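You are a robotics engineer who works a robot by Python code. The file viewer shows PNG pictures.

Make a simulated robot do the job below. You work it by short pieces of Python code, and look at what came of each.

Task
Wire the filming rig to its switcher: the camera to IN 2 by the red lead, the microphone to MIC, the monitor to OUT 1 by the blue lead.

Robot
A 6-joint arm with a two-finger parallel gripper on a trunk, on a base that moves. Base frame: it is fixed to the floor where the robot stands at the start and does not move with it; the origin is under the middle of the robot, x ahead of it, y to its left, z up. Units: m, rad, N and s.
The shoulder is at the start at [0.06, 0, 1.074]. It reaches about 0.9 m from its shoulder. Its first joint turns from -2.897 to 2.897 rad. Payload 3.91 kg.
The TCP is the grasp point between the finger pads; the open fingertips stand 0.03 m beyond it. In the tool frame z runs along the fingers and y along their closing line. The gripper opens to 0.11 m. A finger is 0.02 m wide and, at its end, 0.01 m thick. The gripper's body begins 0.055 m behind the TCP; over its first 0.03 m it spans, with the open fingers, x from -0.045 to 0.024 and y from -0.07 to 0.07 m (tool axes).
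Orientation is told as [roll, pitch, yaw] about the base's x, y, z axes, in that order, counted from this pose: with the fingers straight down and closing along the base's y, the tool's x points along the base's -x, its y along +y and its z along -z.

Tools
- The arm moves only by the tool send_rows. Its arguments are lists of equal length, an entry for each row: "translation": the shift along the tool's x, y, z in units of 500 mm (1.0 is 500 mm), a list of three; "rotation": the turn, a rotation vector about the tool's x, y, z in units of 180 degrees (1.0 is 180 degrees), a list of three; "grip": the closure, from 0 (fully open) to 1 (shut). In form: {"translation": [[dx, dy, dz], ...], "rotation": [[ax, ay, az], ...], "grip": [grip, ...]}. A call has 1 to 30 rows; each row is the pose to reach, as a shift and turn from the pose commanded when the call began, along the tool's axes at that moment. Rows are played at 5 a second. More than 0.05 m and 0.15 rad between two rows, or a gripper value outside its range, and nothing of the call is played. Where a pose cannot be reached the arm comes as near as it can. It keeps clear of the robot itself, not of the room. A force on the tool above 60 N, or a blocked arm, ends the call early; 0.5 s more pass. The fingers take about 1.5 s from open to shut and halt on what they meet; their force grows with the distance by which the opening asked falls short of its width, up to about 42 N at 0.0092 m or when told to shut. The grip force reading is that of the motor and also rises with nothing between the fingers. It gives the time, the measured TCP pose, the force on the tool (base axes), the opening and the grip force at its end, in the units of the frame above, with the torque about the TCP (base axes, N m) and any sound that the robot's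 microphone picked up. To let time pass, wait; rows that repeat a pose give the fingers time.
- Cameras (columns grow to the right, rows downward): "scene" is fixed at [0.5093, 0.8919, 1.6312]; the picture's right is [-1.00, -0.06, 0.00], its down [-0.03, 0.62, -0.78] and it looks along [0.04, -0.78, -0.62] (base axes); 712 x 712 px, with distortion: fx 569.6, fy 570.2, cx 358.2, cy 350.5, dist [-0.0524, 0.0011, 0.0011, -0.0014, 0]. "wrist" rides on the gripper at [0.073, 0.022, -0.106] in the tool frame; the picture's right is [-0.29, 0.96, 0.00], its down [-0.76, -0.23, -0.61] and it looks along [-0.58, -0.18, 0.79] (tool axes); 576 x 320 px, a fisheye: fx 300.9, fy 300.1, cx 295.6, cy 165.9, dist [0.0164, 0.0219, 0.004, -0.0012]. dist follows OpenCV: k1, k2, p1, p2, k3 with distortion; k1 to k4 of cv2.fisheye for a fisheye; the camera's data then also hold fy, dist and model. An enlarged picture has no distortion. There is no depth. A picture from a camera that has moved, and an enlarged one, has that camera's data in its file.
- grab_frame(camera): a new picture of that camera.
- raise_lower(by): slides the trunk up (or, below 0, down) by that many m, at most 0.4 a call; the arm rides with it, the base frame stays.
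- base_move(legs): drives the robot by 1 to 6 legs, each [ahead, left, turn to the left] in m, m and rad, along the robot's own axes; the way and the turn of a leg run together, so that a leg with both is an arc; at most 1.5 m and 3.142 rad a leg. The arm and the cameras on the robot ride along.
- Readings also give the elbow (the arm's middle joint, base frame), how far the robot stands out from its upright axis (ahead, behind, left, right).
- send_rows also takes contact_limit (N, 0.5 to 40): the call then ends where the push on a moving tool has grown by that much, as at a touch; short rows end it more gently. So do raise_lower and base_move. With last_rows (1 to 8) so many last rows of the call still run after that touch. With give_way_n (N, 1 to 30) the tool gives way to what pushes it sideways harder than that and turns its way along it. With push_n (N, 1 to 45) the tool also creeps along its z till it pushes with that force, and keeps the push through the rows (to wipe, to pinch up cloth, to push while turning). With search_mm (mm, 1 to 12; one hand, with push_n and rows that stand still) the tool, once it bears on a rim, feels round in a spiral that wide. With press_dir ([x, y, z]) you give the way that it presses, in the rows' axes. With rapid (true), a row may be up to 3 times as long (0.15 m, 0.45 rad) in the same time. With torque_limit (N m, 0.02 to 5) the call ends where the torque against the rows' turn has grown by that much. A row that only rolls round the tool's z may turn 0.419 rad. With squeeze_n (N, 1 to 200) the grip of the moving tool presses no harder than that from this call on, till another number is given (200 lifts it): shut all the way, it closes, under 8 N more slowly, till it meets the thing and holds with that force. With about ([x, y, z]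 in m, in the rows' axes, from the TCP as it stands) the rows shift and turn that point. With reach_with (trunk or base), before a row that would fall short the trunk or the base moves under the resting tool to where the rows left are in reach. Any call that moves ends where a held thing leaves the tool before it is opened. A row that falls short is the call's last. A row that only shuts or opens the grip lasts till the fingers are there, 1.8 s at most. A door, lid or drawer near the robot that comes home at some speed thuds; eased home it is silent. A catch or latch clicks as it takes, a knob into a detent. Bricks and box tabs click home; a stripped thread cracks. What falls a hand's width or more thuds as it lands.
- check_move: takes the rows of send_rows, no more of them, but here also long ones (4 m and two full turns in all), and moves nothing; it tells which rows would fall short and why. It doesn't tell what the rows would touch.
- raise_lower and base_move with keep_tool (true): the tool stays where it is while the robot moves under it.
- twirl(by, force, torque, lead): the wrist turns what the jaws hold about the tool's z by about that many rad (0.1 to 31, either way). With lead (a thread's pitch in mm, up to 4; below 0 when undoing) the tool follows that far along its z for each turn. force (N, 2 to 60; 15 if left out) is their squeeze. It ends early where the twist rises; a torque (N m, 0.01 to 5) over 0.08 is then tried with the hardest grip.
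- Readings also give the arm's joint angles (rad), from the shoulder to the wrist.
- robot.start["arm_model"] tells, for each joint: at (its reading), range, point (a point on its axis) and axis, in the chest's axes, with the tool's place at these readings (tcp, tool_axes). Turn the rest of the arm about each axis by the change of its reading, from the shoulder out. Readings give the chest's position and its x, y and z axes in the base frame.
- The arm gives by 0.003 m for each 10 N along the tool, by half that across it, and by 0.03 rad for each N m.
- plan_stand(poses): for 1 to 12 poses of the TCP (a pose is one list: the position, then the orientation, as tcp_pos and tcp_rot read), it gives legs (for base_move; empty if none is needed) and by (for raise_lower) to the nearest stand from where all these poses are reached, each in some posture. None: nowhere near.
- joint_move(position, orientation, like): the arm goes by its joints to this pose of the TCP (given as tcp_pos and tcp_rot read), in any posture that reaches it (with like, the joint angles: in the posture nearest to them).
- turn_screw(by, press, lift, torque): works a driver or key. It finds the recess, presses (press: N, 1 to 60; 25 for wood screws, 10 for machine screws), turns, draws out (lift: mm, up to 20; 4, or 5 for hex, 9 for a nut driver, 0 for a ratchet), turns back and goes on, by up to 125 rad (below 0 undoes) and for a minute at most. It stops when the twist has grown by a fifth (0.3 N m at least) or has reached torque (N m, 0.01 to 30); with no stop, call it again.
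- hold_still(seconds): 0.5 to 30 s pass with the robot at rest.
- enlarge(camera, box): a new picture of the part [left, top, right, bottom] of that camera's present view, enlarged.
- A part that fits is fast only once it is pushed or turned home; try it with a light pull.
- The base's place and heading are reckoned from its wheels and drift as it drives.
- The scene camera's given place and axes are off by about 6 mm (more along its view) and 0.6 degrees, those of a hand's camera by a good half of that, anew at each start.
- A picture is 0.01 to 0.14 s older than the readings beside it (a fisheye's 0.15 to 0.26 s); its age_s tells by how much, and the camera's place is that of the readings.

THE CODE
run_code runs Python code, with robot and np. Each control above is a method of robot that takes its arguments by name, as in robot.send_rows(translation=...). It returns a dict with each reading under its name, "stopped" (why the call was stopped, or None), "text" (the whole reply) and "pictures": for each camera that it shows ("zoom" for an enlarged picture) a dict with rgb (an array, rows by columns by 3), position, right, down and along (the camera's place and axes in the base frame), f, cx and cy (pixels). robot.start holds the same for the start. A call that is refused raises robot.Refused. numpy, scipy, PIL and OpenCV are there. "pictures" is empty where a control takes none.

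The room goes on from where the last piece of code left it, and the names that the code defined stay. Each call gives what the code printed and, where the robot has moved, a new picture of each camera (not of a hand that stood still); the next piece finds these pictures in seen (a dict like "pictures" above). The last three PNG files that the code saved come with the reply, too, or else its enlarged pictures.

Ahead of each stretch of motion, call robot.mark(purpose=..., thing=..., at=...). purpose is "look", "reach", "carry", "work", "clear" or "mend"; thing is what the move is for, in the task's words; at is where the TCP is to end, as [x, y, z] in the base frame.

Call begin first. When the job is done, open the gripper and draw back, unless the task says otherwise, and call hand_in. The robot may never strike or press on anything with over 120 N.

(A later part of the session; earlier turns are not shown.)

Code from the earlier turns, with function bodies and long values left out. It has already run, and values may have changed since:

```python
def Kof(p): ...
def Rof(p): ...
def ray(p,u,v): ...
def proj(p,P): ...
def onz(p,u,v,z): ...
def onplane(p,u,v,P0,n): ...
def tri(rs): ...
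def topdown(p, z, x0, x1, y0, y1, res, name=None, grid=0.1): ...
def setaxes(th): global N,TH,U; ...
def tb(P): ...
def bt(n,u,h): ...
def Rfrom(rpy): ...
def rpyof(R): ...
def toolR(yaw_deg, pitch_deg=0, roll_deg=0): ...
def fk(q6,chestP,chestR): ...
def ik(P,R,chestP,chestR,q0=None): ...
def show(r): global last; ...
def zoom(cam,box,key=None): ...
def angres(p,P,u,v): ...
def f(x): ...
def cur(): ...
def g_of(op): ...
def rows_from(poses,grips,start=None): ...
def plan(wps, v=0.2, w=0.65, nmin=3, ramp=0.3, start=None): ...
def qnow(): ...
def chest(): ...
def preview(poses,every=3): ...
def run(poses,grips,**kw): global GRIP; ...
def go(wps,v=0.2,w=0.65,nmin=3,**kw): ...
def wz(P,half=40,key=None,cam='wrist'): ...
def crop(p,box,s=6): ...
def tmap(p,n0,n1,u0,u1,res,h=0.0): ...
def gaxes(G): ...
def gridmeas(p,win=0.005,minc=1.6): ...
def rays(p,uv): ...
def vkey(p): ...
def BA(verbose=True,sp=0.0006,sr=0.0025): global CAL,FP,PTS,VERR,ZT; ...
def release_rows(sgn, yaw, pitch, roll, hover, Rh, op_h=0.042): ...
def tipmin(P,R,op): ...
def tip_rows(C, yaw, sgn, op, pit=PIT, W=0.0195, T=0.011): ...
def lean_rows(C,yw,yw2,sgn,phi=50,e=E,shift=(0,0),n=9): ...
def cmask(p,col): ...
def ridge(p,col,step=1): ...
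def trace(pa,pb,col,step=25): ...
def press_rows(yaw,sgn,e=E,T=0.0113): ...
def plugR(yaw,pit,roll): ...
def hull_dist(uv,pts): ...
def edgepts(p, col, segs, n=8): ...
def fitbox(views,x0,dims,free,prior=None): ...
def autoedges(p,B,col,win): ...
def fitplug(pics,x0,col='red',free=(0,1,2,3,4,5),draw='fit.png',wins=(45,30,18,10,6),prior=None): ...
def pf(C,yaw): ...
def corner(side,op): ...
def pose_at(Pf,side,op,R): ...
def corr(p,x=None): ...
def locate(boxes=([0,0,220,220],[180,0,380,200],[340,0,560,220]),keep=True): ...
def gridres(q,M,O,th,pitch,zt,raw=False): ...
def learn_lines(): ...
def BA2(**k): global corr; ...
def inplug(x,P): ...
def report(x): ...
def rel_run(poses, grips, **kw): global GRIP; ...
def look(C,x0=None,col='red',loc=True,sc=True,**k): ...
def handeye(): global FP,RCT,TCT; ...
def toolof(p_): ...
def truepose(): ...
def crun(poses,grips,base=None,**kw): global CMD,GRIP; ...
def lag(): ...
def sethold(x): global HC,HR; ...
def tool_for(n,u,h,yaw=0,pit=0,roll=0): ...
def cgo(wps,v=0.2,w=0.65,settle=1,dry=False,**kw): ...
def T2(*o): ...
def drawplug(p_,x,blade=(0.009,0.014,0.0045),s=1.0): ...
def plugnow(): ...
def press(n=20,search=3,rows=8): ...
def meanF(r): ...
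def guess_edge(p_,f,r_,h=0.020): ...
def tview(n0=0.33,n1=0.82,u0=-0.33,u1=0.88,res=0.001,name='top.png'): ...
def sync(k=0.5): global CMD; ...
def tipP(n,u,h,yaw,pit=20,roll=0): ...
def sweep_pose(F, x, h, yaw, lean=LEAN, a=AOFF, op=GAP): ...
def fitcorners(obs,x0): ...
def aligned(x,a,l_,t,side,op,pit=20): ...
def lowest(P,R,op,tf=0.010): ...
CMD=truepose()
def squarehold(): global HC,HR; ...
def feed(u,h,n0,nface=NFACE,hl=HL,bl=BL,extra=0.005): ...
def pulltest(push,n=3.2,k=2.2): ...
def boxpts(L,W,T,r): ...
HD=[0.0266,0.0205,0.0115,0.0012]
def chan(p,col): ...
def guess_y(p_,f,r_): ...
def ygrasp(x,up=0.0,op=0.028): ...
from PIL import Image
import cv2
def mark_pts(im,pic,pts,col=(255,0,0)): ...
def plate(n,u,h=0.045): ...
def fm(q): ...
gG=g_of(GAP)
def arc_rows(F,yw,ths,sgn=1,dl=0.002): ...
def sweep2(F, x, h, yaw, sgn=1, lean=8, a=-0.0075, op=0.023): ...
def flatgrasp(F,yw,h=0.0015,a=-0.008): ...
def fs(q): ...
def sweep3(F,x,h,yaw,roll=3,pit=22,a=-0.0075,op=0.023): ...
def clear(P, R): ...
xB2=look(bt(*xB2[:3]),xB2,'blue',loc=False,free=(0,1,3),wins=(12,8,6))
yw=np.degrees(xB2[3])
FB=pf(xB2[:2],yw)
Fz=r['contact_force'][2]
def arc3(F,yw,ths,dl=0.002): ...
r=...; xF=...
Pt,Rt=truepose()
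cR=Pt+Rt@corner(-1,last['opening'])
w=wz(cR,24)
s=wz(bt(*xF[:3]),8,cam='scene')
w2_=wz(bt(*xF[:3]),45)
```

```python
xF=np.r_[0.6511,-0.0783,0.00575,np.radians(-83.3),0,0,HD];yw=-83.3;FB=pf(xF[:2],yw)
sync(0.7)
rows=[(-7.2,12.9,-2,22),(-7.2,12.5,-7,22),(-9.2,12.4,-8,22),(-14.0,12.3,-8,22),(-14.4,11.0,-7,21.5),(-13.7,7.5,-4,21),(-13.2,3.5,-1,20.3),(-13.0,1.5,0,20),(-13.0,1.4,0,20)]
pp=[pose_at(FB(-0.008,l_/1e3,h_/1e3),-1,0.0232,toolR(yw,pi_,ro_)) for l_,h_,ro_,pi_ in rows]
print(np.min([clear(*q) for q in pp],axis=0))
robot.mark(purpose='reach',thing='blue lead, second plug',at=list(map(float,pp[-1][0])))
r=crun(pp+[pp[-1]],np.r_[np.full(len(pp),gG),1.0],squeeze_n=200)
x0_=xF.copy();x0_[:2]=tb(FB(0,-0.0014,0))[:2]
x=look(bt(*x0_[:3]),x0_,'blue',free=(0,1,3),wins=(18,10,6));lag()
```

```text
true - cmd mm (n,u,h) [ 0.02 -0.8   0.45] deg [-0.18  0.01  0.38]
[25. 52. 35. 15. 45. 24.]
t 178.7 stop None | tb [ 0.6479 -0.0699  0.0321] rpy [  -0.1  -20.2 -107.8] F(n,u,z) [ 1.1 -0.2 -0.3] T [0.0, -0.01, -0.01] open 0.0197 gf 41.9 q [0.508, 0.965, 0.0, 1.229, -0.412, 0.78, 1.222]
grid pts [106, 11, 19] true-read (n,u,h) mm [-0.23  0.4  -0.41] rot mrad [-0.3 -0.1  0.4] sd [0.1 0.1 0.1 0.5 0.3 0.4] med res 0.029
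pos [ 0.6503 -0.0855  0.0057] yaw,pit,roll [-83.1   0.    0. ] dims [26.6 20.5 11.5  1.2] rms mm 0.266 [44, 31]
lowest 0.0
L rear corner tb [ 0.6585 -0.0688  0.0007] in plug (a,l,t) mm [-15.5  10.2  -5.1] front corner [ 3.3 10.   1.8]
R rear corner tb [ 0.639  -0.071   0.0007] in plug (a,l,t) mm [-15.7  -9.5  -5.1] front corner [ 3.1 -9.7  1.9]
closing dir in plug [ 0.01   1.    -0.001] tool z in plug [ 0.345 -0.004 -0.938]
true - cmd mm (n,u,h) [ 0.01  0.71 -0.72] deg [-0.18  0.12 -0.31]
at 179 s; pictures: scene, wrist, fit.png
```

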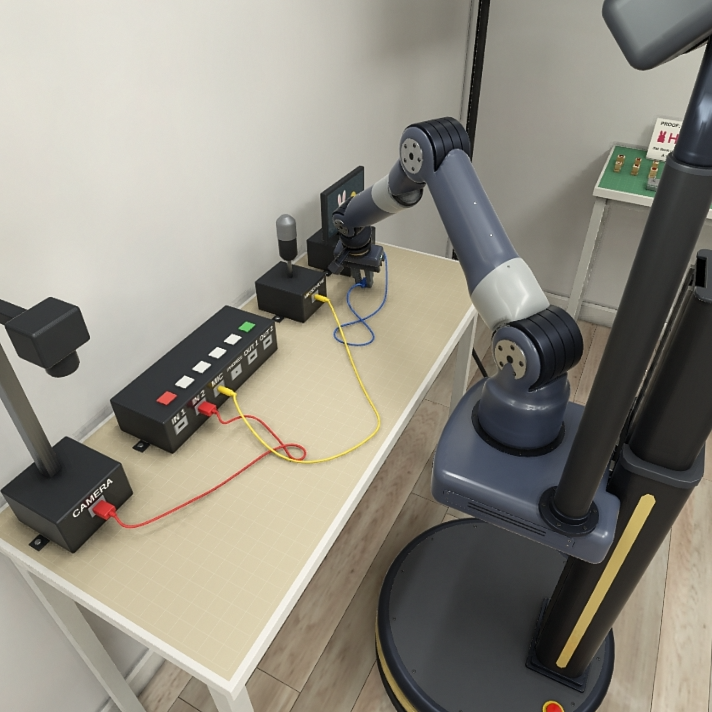

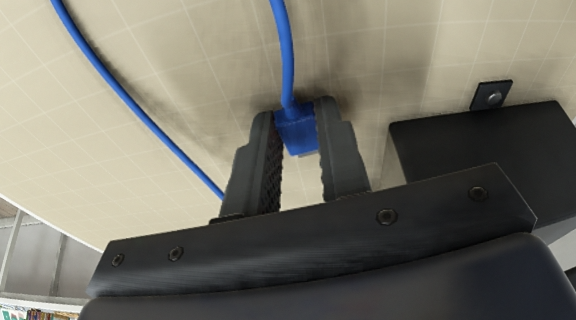

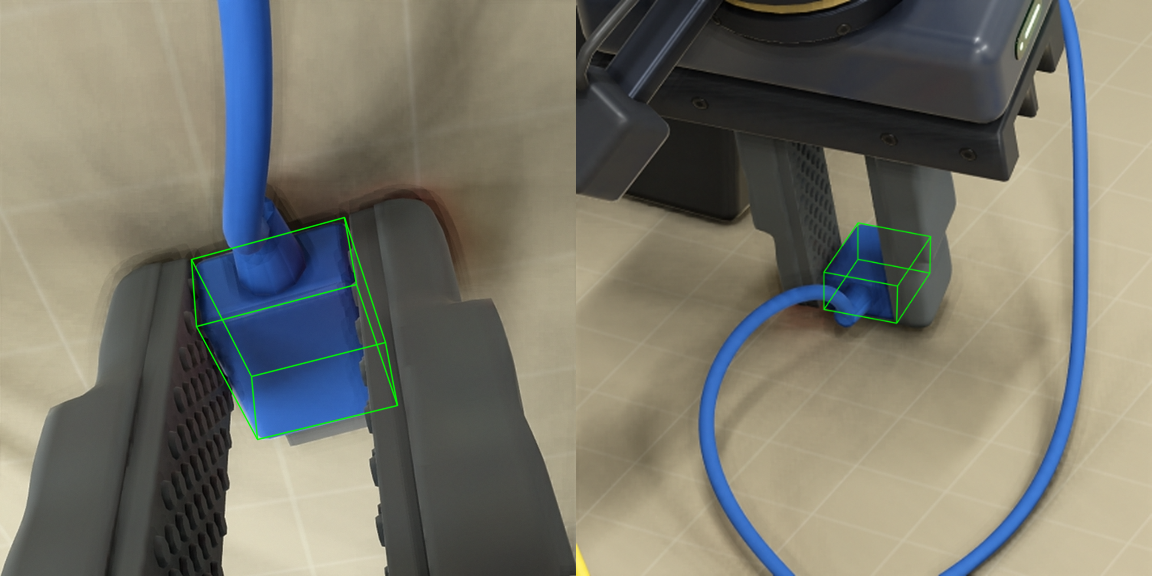

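```python
sethold(x);squarehold();sync(1)
UO=0.3285
wp1=[tool_for(0.642,-0.086,0.04,-83),tool_for(0.55,-0.115,0.14,-85,3),tool_for(0.47,-0.06,0.235,-78,8),tool_for(0.455,0.03,0.26,-62,10)]
cgo(wp1,0.2,0.65,dry=True)
p,g=plan(wp1,0.2,0.65,start=CMD);print(len(p),np.min([clear(*q) for q in p],axis=0))
wp2=[tool_for(0.48,0.2,0.23,-32,10),tool_for(0.57,0.31,0.12,-8,5),tool_for(0.635,UO,0.052,0),tool_for(0.662,UO,0.045)]
p2,g2=plan(wp2,0.2,0.65,start=wp1[-1]);preview(p+p2,4)
```

```text
hold c [-6.4 -0.2 30.6] pitch 20.2
true - cmd mm (n,u,h) [ 0.01  0.71 -0.72] deg [-0.18  0.12 -0.31]
0 [ 0.648 -0.069  0.037] [ 0.5   0.95  1.23 -0.41  0.78  1.22] err 0.0000 wrist [0.64 0.   0.23] elbow [0.42 0.13 0.45]
3 [ 0.608 -0.081  0.111] [ 0.57  0.77  1.32 -0.35  0.87  1.09] err 0.0000 wrist [ 0.6  -0.01  0.3 ] elbow [0.37 0.14 0.5 ]
6 [ 0.53  -0.097  0.189] [ 0.7   0.55  1.41 -0.24  0.99  0.88] err 0.0000 wrist [ 0.52 -0.04  0.39] elbow [0.3  0.16 0.54]
9 [ 0.466 -0.045  0.265] [ 0.75  0.27  1.53 -0.13  1.17  0.65] err 0.0000 wrist [ 0.46 -0.    0.47] elbow [0.22 0.21 0.57]
12 [0.45  0.036 0.289] [ 0.63  0.08  1.67 -0.08  1.23  0.48] err 0.0000 wrist [0.43 0.07 0.49] elbow [0.17 0.26 0.58]
14 [0.449 0.04  0.289] [ 0.63  0.07  1.67 -0.08  1.23  0.48] err 0.0000 wrist [0.43 0.07 0.49] elbow [0.17 0.26 0.58]
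every row is in reach
14 [38. 72. 38. 29. 64. 59.]
0 [ 0.648 -0.069  0.037] [ 0.5   0.95  1.23 -0.41  0.78  1.22] err 0.0000 wrist [0.64 0.   0.23] elbow [0.42 0.13 0.45]
4 [ 0.582 -0.092  0.135] [ 0.62  0.7   1.35 -0.31  0.9   1.02] err 0.0000 wrist [ 0.58 -0.03  0.33] elbow [0.34 0.14 0.51]
8 [ 0.484 -0.069  0.243] [ 0.75  0.36  1.49 -0.16  1.1   0.73] err 0.0000 wrist [ 0.48 -0.02  0.44] elbow [0.25 0.19 0.56]
12 [0.45  0.036 0.289] [ 0.63  0.08  1.67 -0.08  1.23  0.48] err 0.0000 wrist [0.43 0.07 0.49] elbow [0.17 0.26 0.58]
16 [0.451 0.092 0.286] [ 0.5  -0.    1.75 -0.08  1.23  0.45] err 0.0000 wrist [0.43 0.12 0.49] elbow [0.14 0.28 0.58]
20 [0.479 0.231 0.246] [ 0.05 -0.02  1.9  -0.08  1.1   0.45] err 0.0000 wrist [0.45 0.25 0.45] elbow [0.13 0.26 0.58]
24 [0.555 0.311 0.149] [-0.17  0.31  1.89 -0.13  0.69  0.41] err 0.0000 wrist [0.5  0.32 0.35] elbow [0.25 0.28 0.57]
28 [0.641 0.328 0.072] [-0.17  0.63  1.73 -0.14  0.43  0.28] err 0.0000 wrist [0.57 0.33 0.26] elbow [0.36 0.29 0.53]
29 [0.645 0.328 0.072] [-0.17  0.64  1.72 -0.14  0.44  0.28] err 0.0000 wrist [0.57 0.33 0.26] elbow [0.36 0.29 0.52]
at 179 s; pictures: scene, wrist
```

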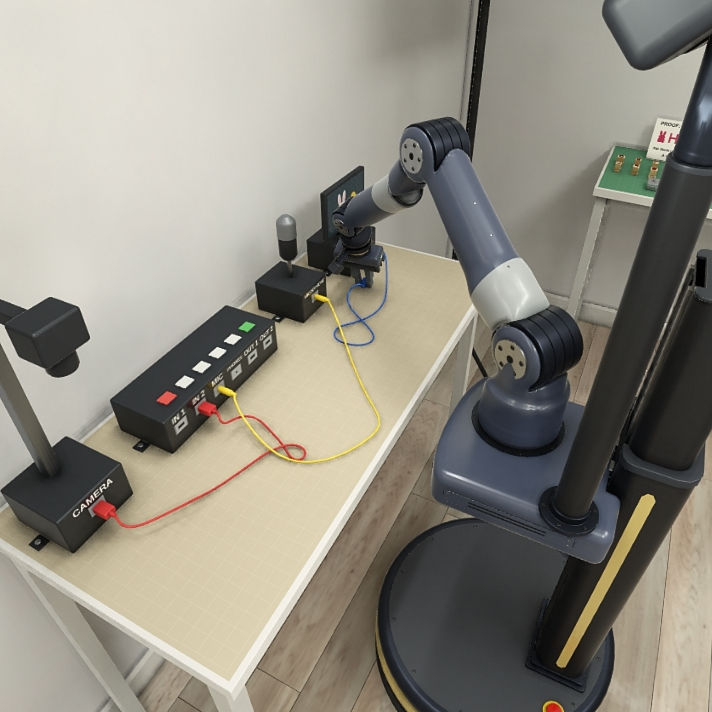

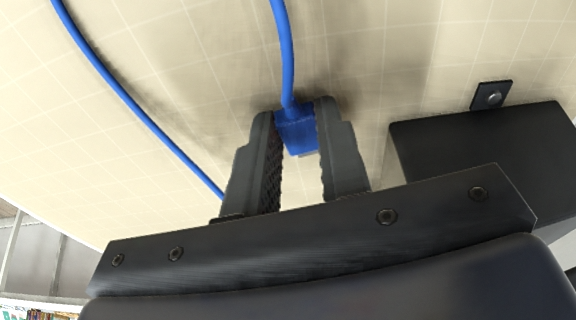

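```python
robot.mark(purpose='carry',thing='blue lead, second plug, to OUT 1',at=list(map(float,tool_for(0.686,UO,0.045)[0])))
r=cgo(wp1,0.2,0.65,settle=0)
zs=zoom('scene',[280,190,500,410]);Image.fromarray(zs['rgb']).save('c.png')
```

```text
t 182.4 stop None | tb [0.4484 0.0365 0.29  ] rpy [  0.1  -9.9 -85.9] F(n,u,z) [-0.3 -0.1 -1.2] T [-0.02, 0.0, 0.02] open 0.0197 gf 41.8 q [0.642, 0.084, 0.0, 1.662, -0.073, 1.239, 0.452]
at 182 s; pictures: scene, wrist, c.png
```

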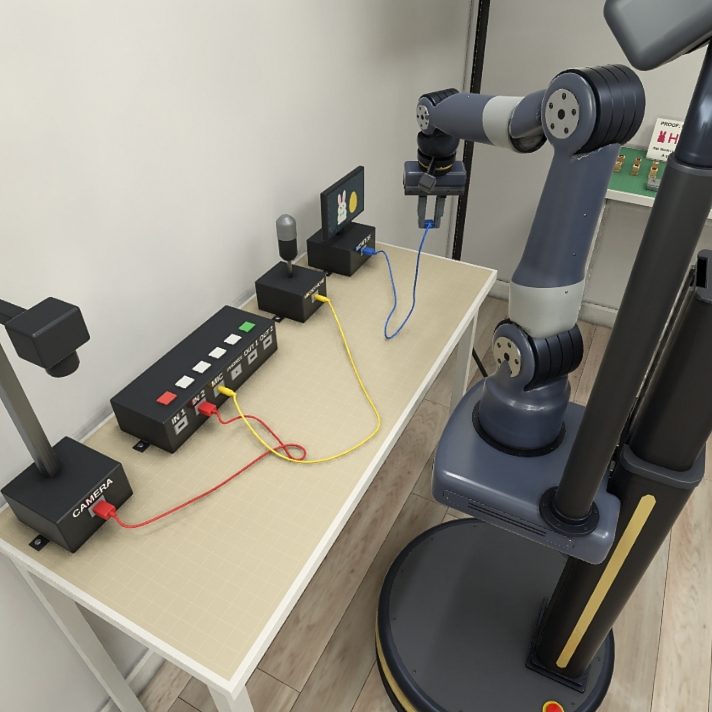

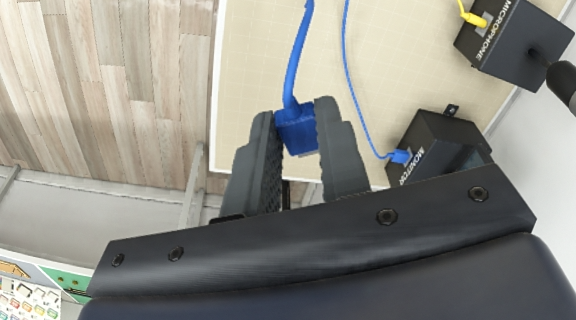

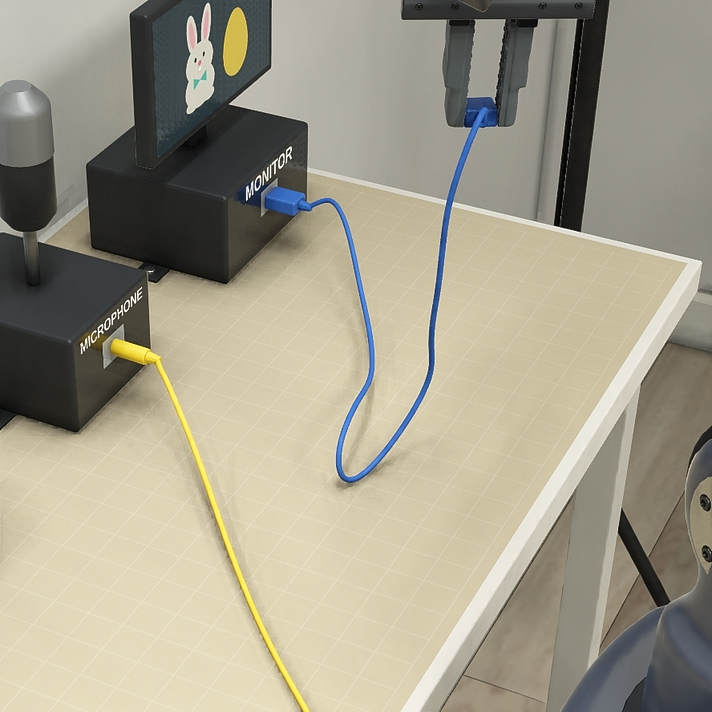

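```python
r=cgo(wp2,0.2,0.65,settle=2)
locate();lag();x=plugnow()
w=wz(bt(0.68,UO,0.045),60);s=wz(bt(0.685,UO,0.045),20,cam='scene')
iw=drawplug(w,np.r_[x,HD]).copy();mark_pts(iw,w,plate(0.6995,UO));i2=drawplug(s,np.r_[x,HD]).copy();mark_pts(i2,s,plate(0.6995,UO))
Image.fromarray(np.hstack([cv2.resize(iw,(712,712)),i2])).save('chk.png')
Image.fromarray(np.hstack([cv2.resize(w['rgb'],(712,712)),s['rgb']])).save('raw.png')
```

```text
t 186.9 stop None | tb [0.6434 0.3258 0.0729] rpy [  0.4 -20.2 -24.1] F(n,u,z) [-0.1  0.6  0.2] T [0.0, 0.04, 0.03] open 0.0197 gf 42.2 q [-0.152, 0.632, 0.0, 1.73, -0.108, 0.431, 0.239]
['mean force: [0.34, -0.01, -0.34]']
grid pts [99, 19, 22] true-read (n,u,h) mm [ 0.67  0.74 -0.75] rot mrad [-1.3  0.5  0.4] sd [0.1 0.1 0.1 0.3 0.6 0.3] med res 0.022
true - cmd mm (n,u,h) [-1.53 -0.86  1.48] deg [ 0.25 -0.2   0.19]
plug by hold [0.6605 0.3278 0.0465] [ 0.2 -0.1  0.3] front gap mm 25.7
at 187 s; pictures: scene, wrist, chk.png, raw.png
```

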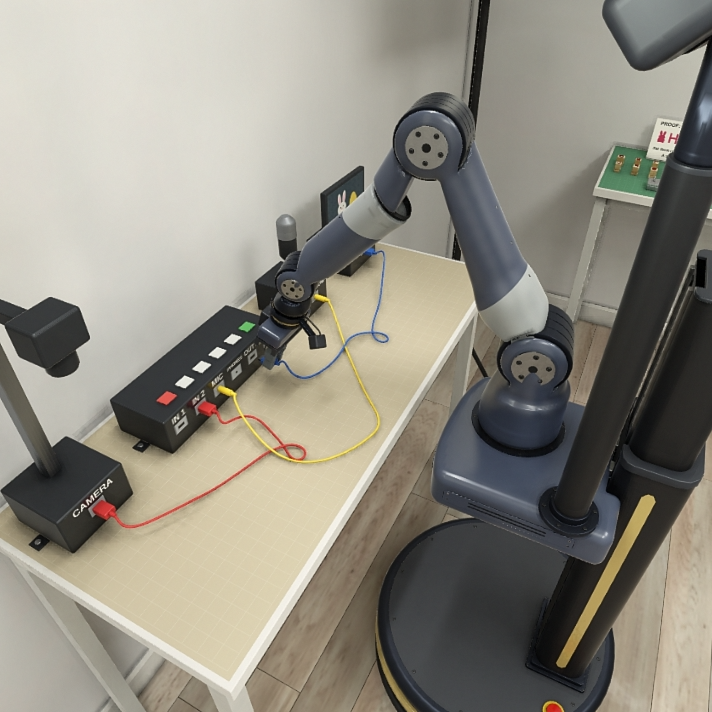

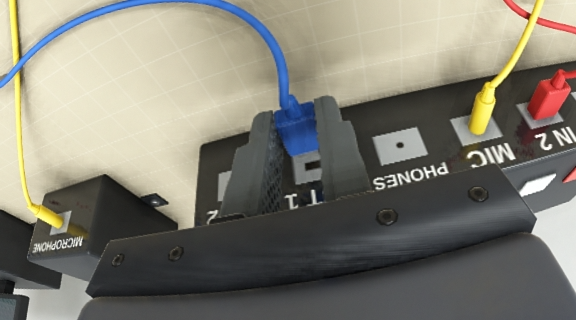

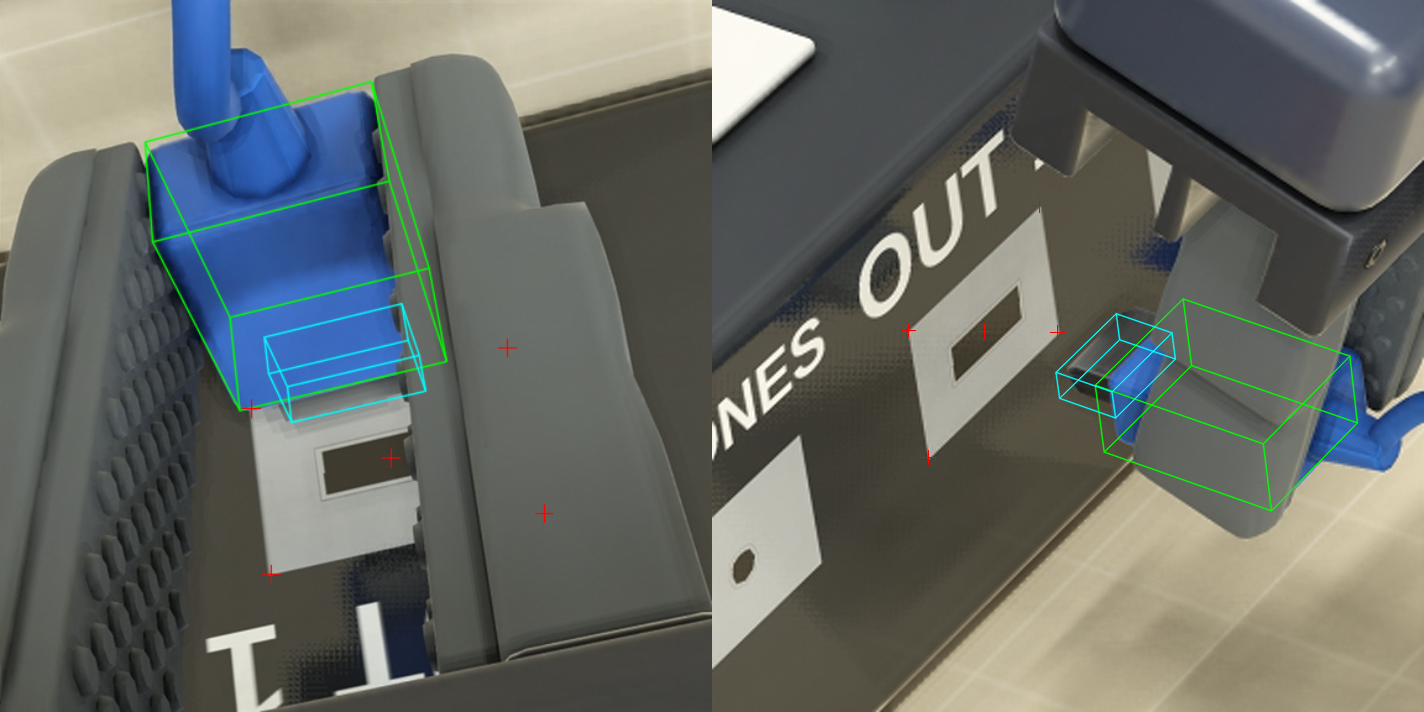

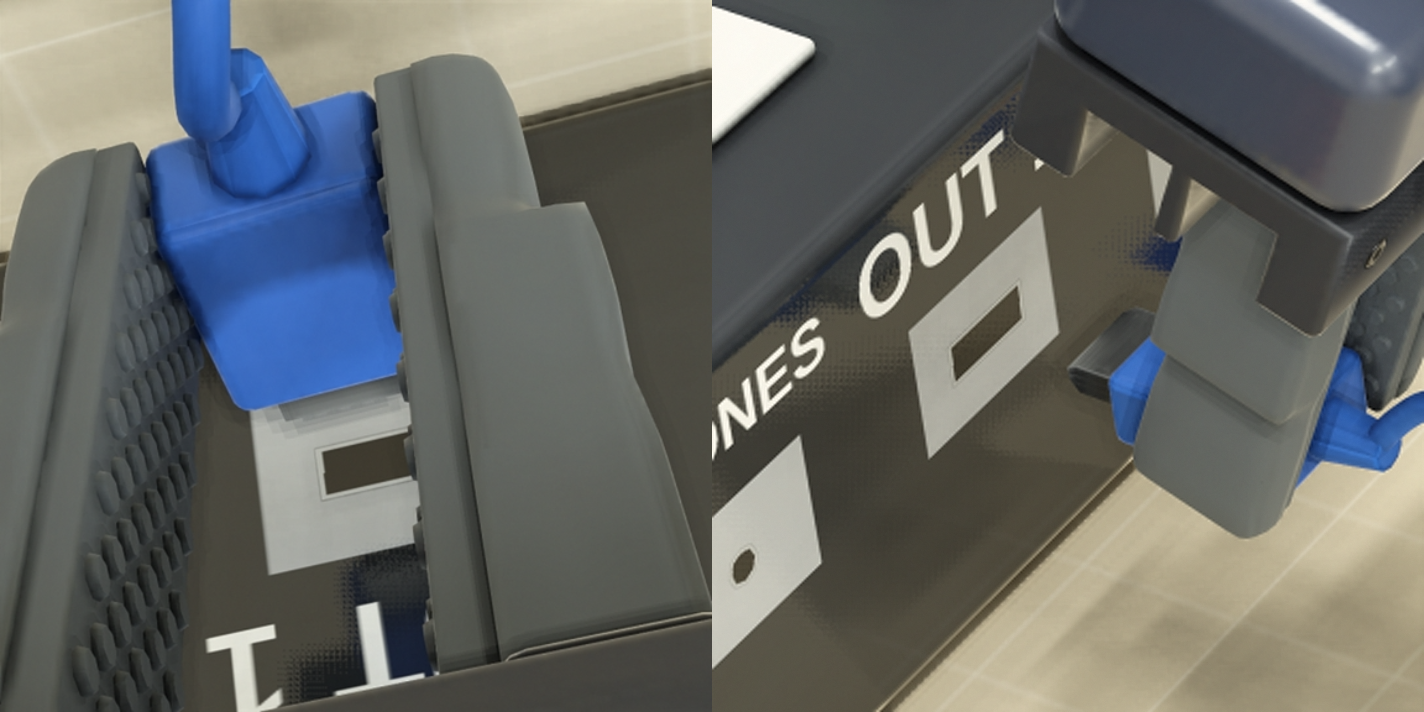

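```python
locate();lag();x=plugnow()
w=wz(bt(0.675,UO,0.045),60);s=wz(bt(0.675,UO,0.045),20,cam='scene')
print(w['position'],s['position'])
iw=drawplug(w,np.r_[x,HD]).copy();mark_pts(iw,w,plate(0.6995,UO));i2=drawplug(s,np.r_[x,HD]).copy();mark_pts(i2,s,plate(0.6995,UO))
Pt,Rt=truepose()
mark_pts(i2,s,[Pt+Rt@np.array([a_,0.01+0.0098,0.03]) for a_ in(-0.01,0.01)],(255,255,0))
Image.fromarray(np.hstack([cv2.resize(iw,(712,712)),i2])).save('chk.png')
xx=fitplug([w,s],np.r_[x,HD],'blue',free=(0,1,2,4),wins=(14,10,6))
```

```text
grid pts [99, 19, 25] true-read (n,u,h) mm [ 0.66  0.74 -0.75] rot mrad [-1.3  0.5  0.4] sd [0.1 0.1 0.1 0.3 0.5 0.3] med res 0.02
true - cmd mm (n,u,h) [-1.54 -0.87  1.49] deg [ 0.25 -0.21  0.19]
plug by hold [0.6605 0.3278 0.0465] [ 0.2 -0.1  0.3] front gap mm 25.7
[0.6336 0.0968 1.0074] [0.5093 0.8919 1.6312]
pos [0.6586 0.328  0.0486] yaw,pit,roll [ 0.2 -1.8  0.3] dims [26.6 20.5 11.5  1.2] rms mm 0.151 [26, 21]
lowest 0.0425
at 187 s; pictures: chk.png, fit.png
```

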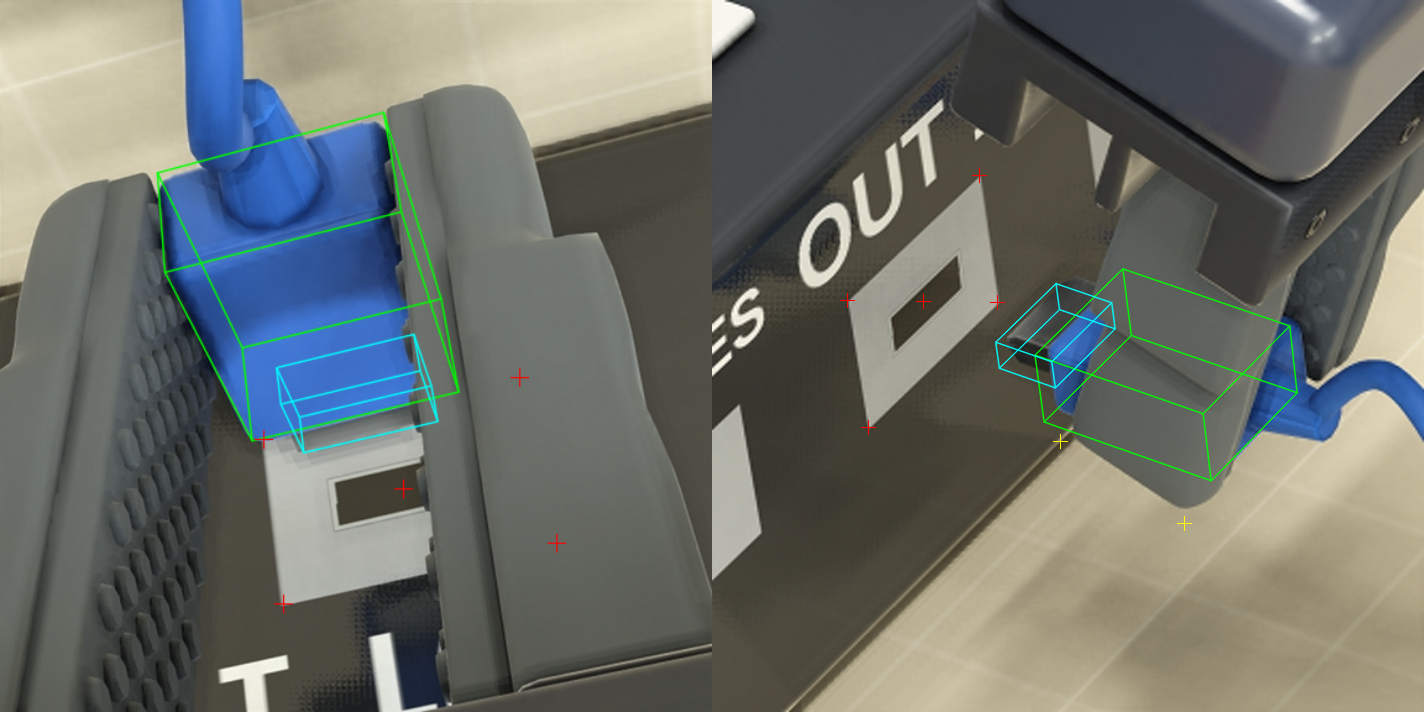

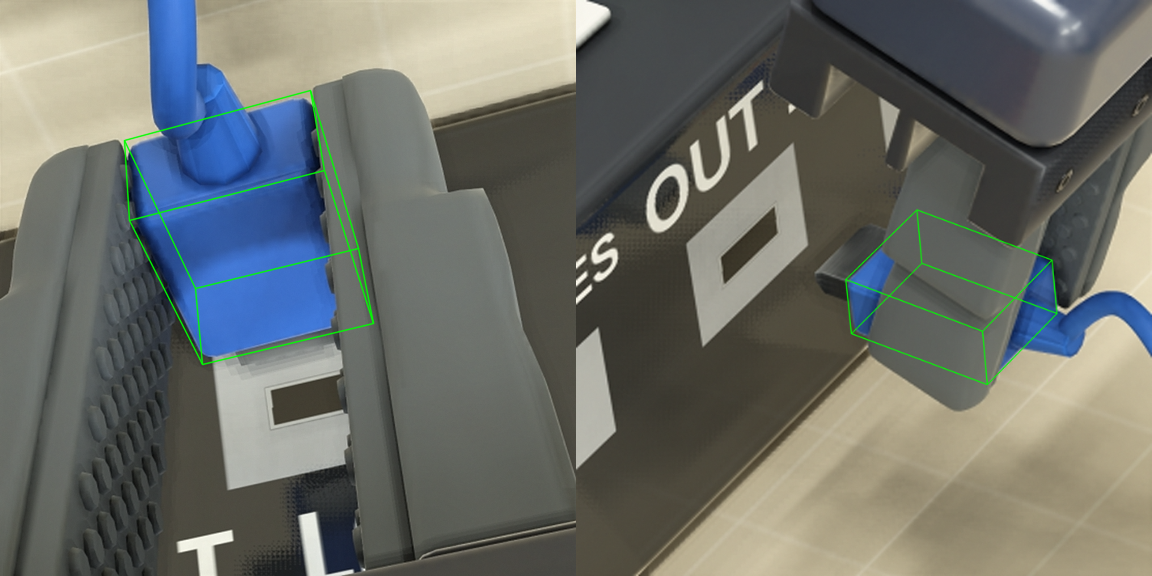

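```python
s=wz(bt(0.668,UO,0.047),14,cam='scene')
outs=[]
for fr in [(0,1,2),(0,1,2,4),(0,1,2,4,5)]:
    x0_=xx.copy()
    if 4 not in fr: x0_[4]=x[4]
    xk=fitplug([w,s],x0_,'blue',free=fr,wins=(10,6,5),draw=None);outs.append(xk)
ims=[np.array(Image.fromarray(drawplug(s,xk)).crop((200,230,620,520)).resize((840,580),Image.LANCZOS)) for xk in outs[:2]]
raw=np.array(Image.fromarray(s['rgb']).crop((200,230,620,520)).resize((840,580),Image.LANCZOS))
iw=cv2.resize(drawplug(w,outs[1]),(580,580));iw=np.pad(iw,((0,0),(130,130),(0,0)))
Image.fromarray(np.vstack([np.hstack(ims),np.hstack([raw,iw])])).save('chk.png')
```

```text
pos [0.6586 0.3279 0.0484] yaw,pit,roll [ 0.2 -0.1  0.3] dims [26.6 20.5 11.5  1.2] rms mm 0.131 [25, 21]
lowest 0.0426
pos [0.6587 0.3279 0.0485] yaw,pit,roll [ 0.2 -1.5  0.3] dims [26.6 20.5 11.5  1.2] rms mm 0.124 [25, 19]
lowest 0.0424
pos [0.6587 0.3279 0.0485] yaw,pit,roll [ 0.2 -1.  -1. ] dims [26.6 20.5 11.5  1.2] rms mm 0.109 [26, 20]
lowest 0.0423
at 187 s; pictures: chk.png
```

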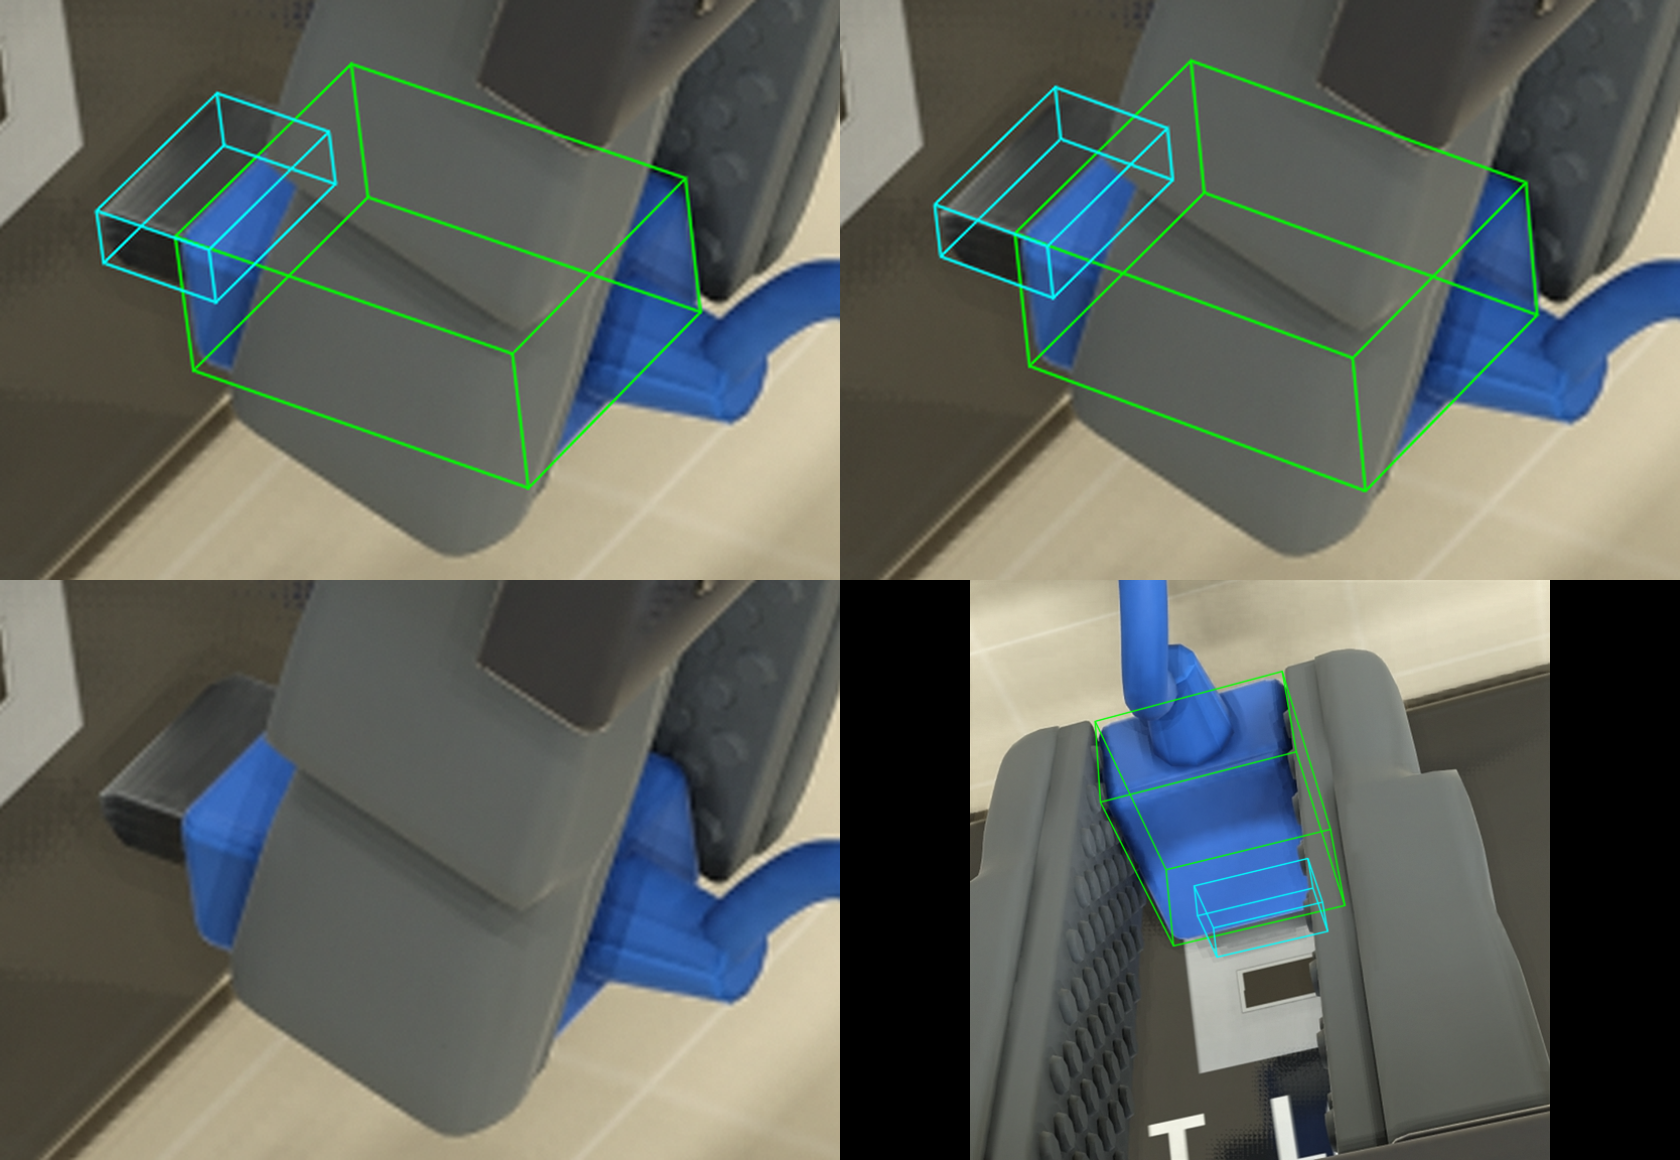

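```python
xh=outs[0].copy();xh[4]=np.radians(-0.7)
sethold(xh);squarehold();sync(0.8)
robot.mark(purpose='work',thing='blue lead into OUT 1',at=list(map(float,tool_for(0.686,UO,0.045)[0])))
r=cgo([tool_for(0.667,UO,0.045),tool_for(0.6745,UO,0.045)],0.03,0.3,settle=1)
locate();lag();x=plugnow()
w=wz(bt(0.69,UO,0.045),50);s=wz(bt(0.688,UO,0.045),14,cam='scene')
iw=drawplug(w,np.r_[x,HD]).copy();mark_pts(iw,w,plate(0.6995,UO));i2=drawplug(s,np.r_[x,HD]).copy();mark_pts(i2,s,plate(0.6995,UO))
xk=fitplug([w,s],np.r_[x,HD],'blue',free=(0,1,2),wins=(10,6,5),draw=None)
Image.fromarray(np.vstack([np.hstack([cv2.resize(iw,(712,712)),i2]),np.hstack([cv2.resize(w['rgb'],(712,712)),s['rgb']])])).save('chk.png')
```

```text
hold c [-5.3  0.  28.2] pitch 19.6
true - cmd mm (n,u,h) [-1.54 -0.87  1.49] deg [ 0.25 -0.21  0.19]
t 188.6 stop None | tb [0.6586 0.3258 0.0695] rpy [  0.1 -19.8 -24.1] F(n,u,z) [-0.4 -0.6 -1.1] T [0.0, -0.03, 0.0] open 0.0197 gf 42.2 q [-0.152, 0.668, 0.0, 1.669, -0.108, 0.463, 0.236]
grid pts [78, 13, 22] true-read (n,u,h) mm [ 0.87 -1.03 -0.13] rot mrad [-3.   0.9  0.5] sd [0.1 0.1 0.1 0.4 0.7 0.4] med res 0.018
true - cmd mm (n,u,h) [-0.83 -0.66  0.3 ] deg [-0.03 -0.24  0.16]
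plug by hold [0.6738 0.3279 0.0454] [ 0.2 -0.2  0.1] front gap mm 12.4
pos [0.6754 0.3276 0.0437] yaw,pit,roll [ 0.2 -0.2  0.1] dims [26.6 20.5 11.5  1.2] rms mm 0.143 [27, 18]
lowest 0.0379
at 189 s; pictures: scene, wrist, chk.png
```

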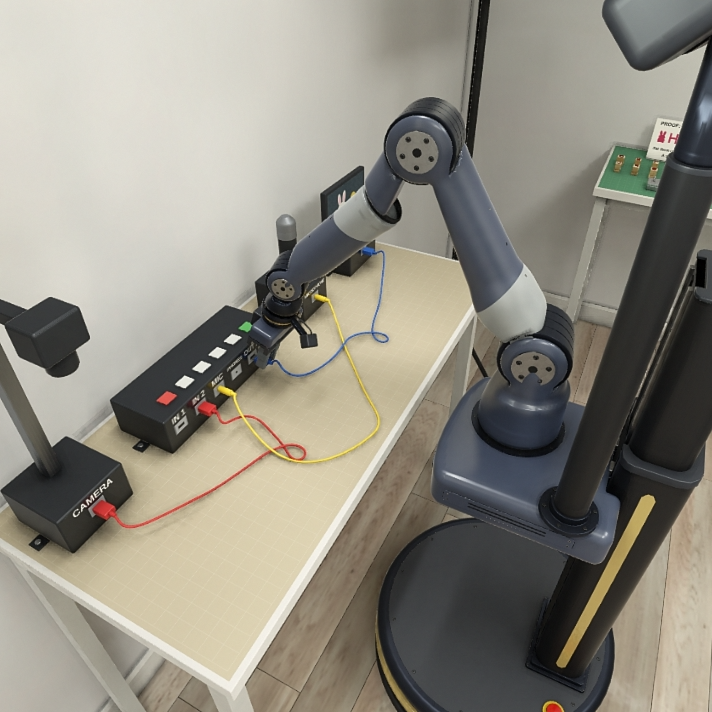

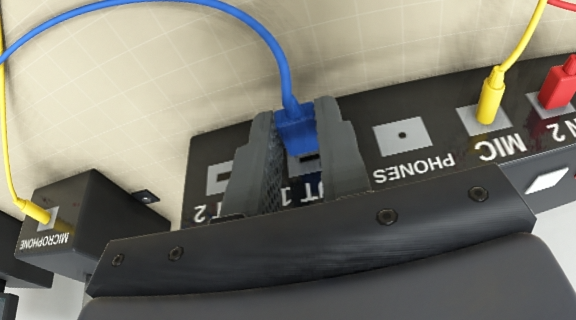

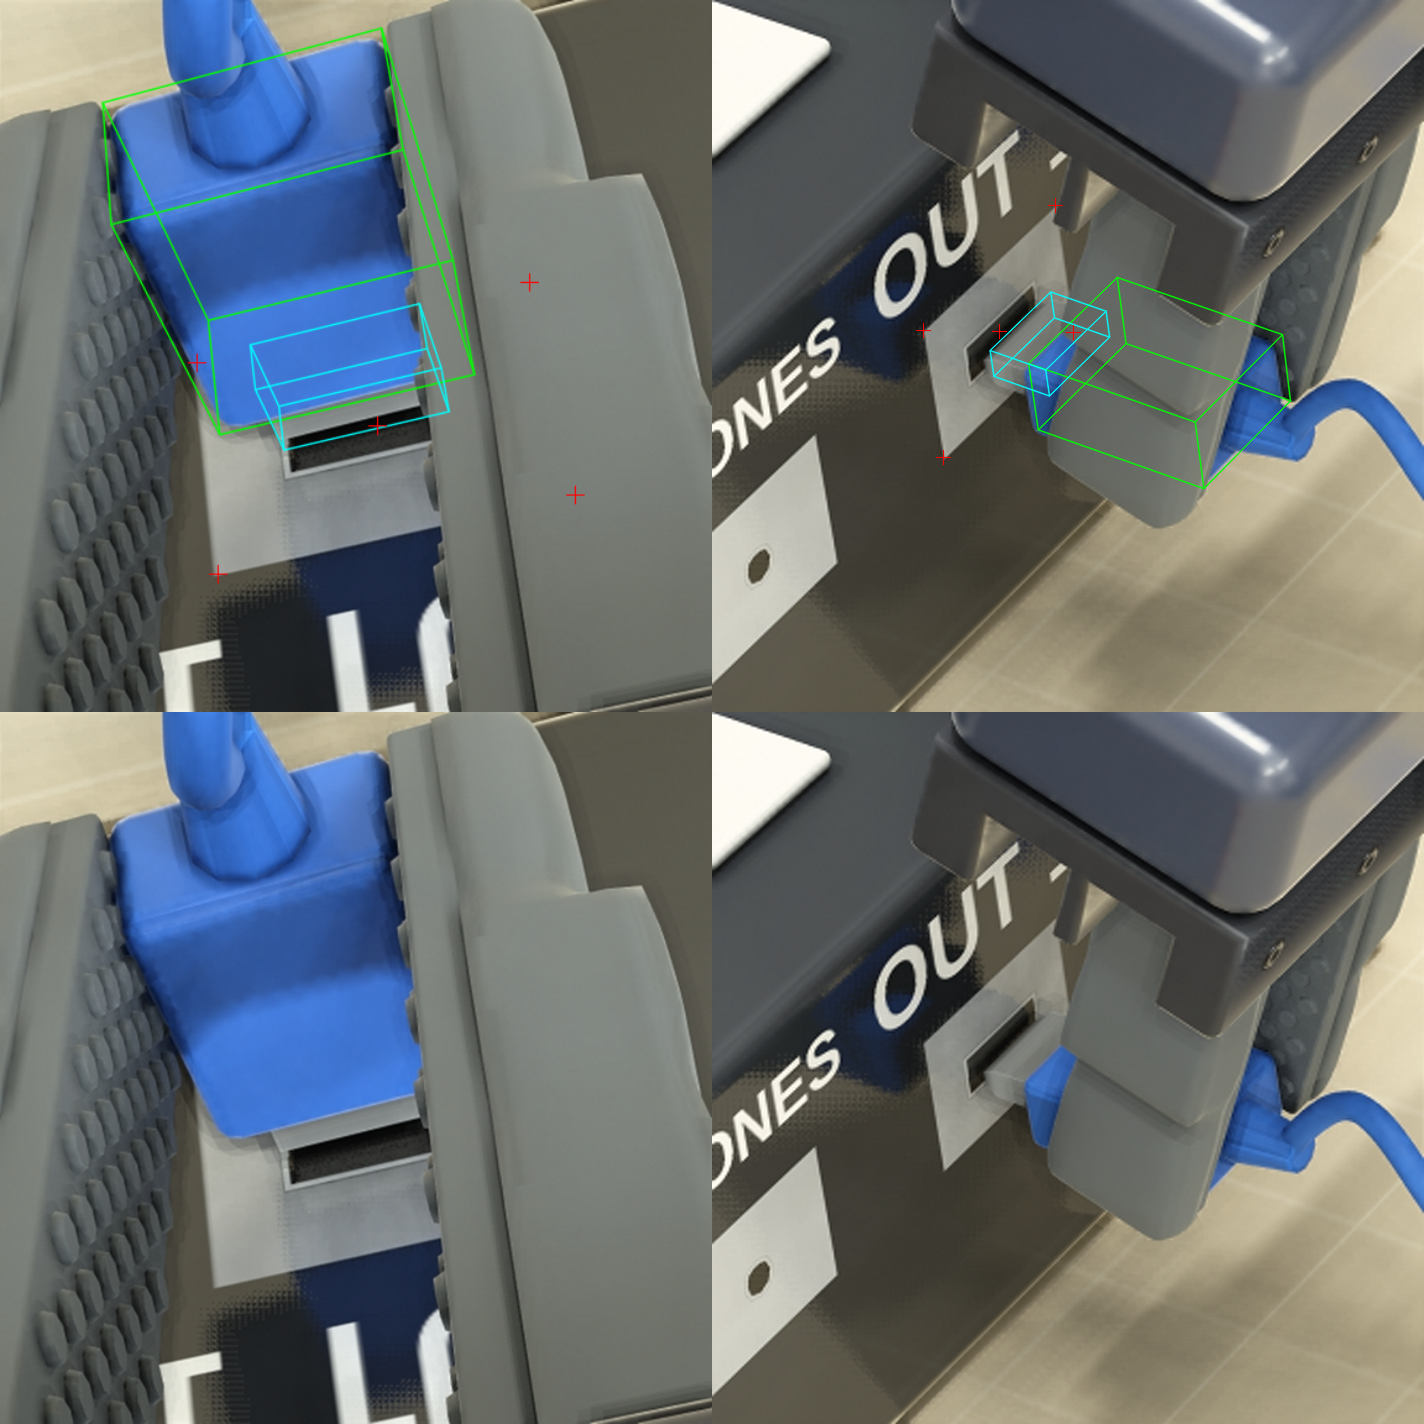

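```python
r=robot.hold_still(seconds=0.5);show(r)
locate();lag();x=plugnow()
w=wz(bt(0.69,UO,0.045),50);s=wz(bt(0.688,UO,0.045),14,cam='scene')
xk=fitplug([w,s],np.r_[x,HD],'blue',free=(0,1,2),wins=(14,10,6,5),draw=None)
iw=drawplug(w,xk).copy();mark_pts(iw,w,plate(0.6995,UO));i2=drawplug(s,xk).copy();mark_pts(i2,s,plate(0.6995,UO))
Pt,Rt=truepose()
mark_pts(i2,s,[Pt+Rt@np.array([a_,0.01+0.0098,0.03]) for a_ in(-0.01,0.01)],(255,255,0))
Image.fromarray(np.vstack([np.hstack([cv2.resize(iw,(712,712)),i2]),np.hstack([cv2.resize(w['rgb'],(712,712)),s['rgb']])])).save('chk.png')
print('hold from this fit',(Rt.T@(bt(*xk[:3])-Pt)*1e3).round(1))
```

```text
t 189.1 stop None | tb [0.6585 0.3259 0.0697] rpy [  0.1 -19.8 -24.1] F(n,u,z) [ 1.4 -0.  -0.3] T [0.01, 0.0, -0.02] open 0.0197 gf 41.7 q [-0.152, 0.668, 0.0, 1.669, -0.108, 0.463, 0.236]
grid pts [79, 11, 19] true-read (n,u,h) mm [ 0.79 -1.03  0.03] rot mrad [-3.1  1.1  0.5] sd [0.1 0.1 0.1 0.5 0.8 0.4] med res 0.018
true - cmd mm (n,u,h) [-0.95 -0.55  0.65] deg [-0.02 -0.22  0.16]
plug by hold [0.6736 0.328  0.0457] [ 0.2 -0.2  0.1] front gap mm 12.6
pos [0.6754 0.3277 0.044 ] yaw,pit,roll [ 0.2 -0.2  0.1] dims [26.6 20.5 11.5  1.2] rms mm 0.143 [28, 19]
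lowest 0.0382
hold from this fit [-6.3 -0.3 30.4]
at 189 s; pictures: scene, wrist, chk.png
```

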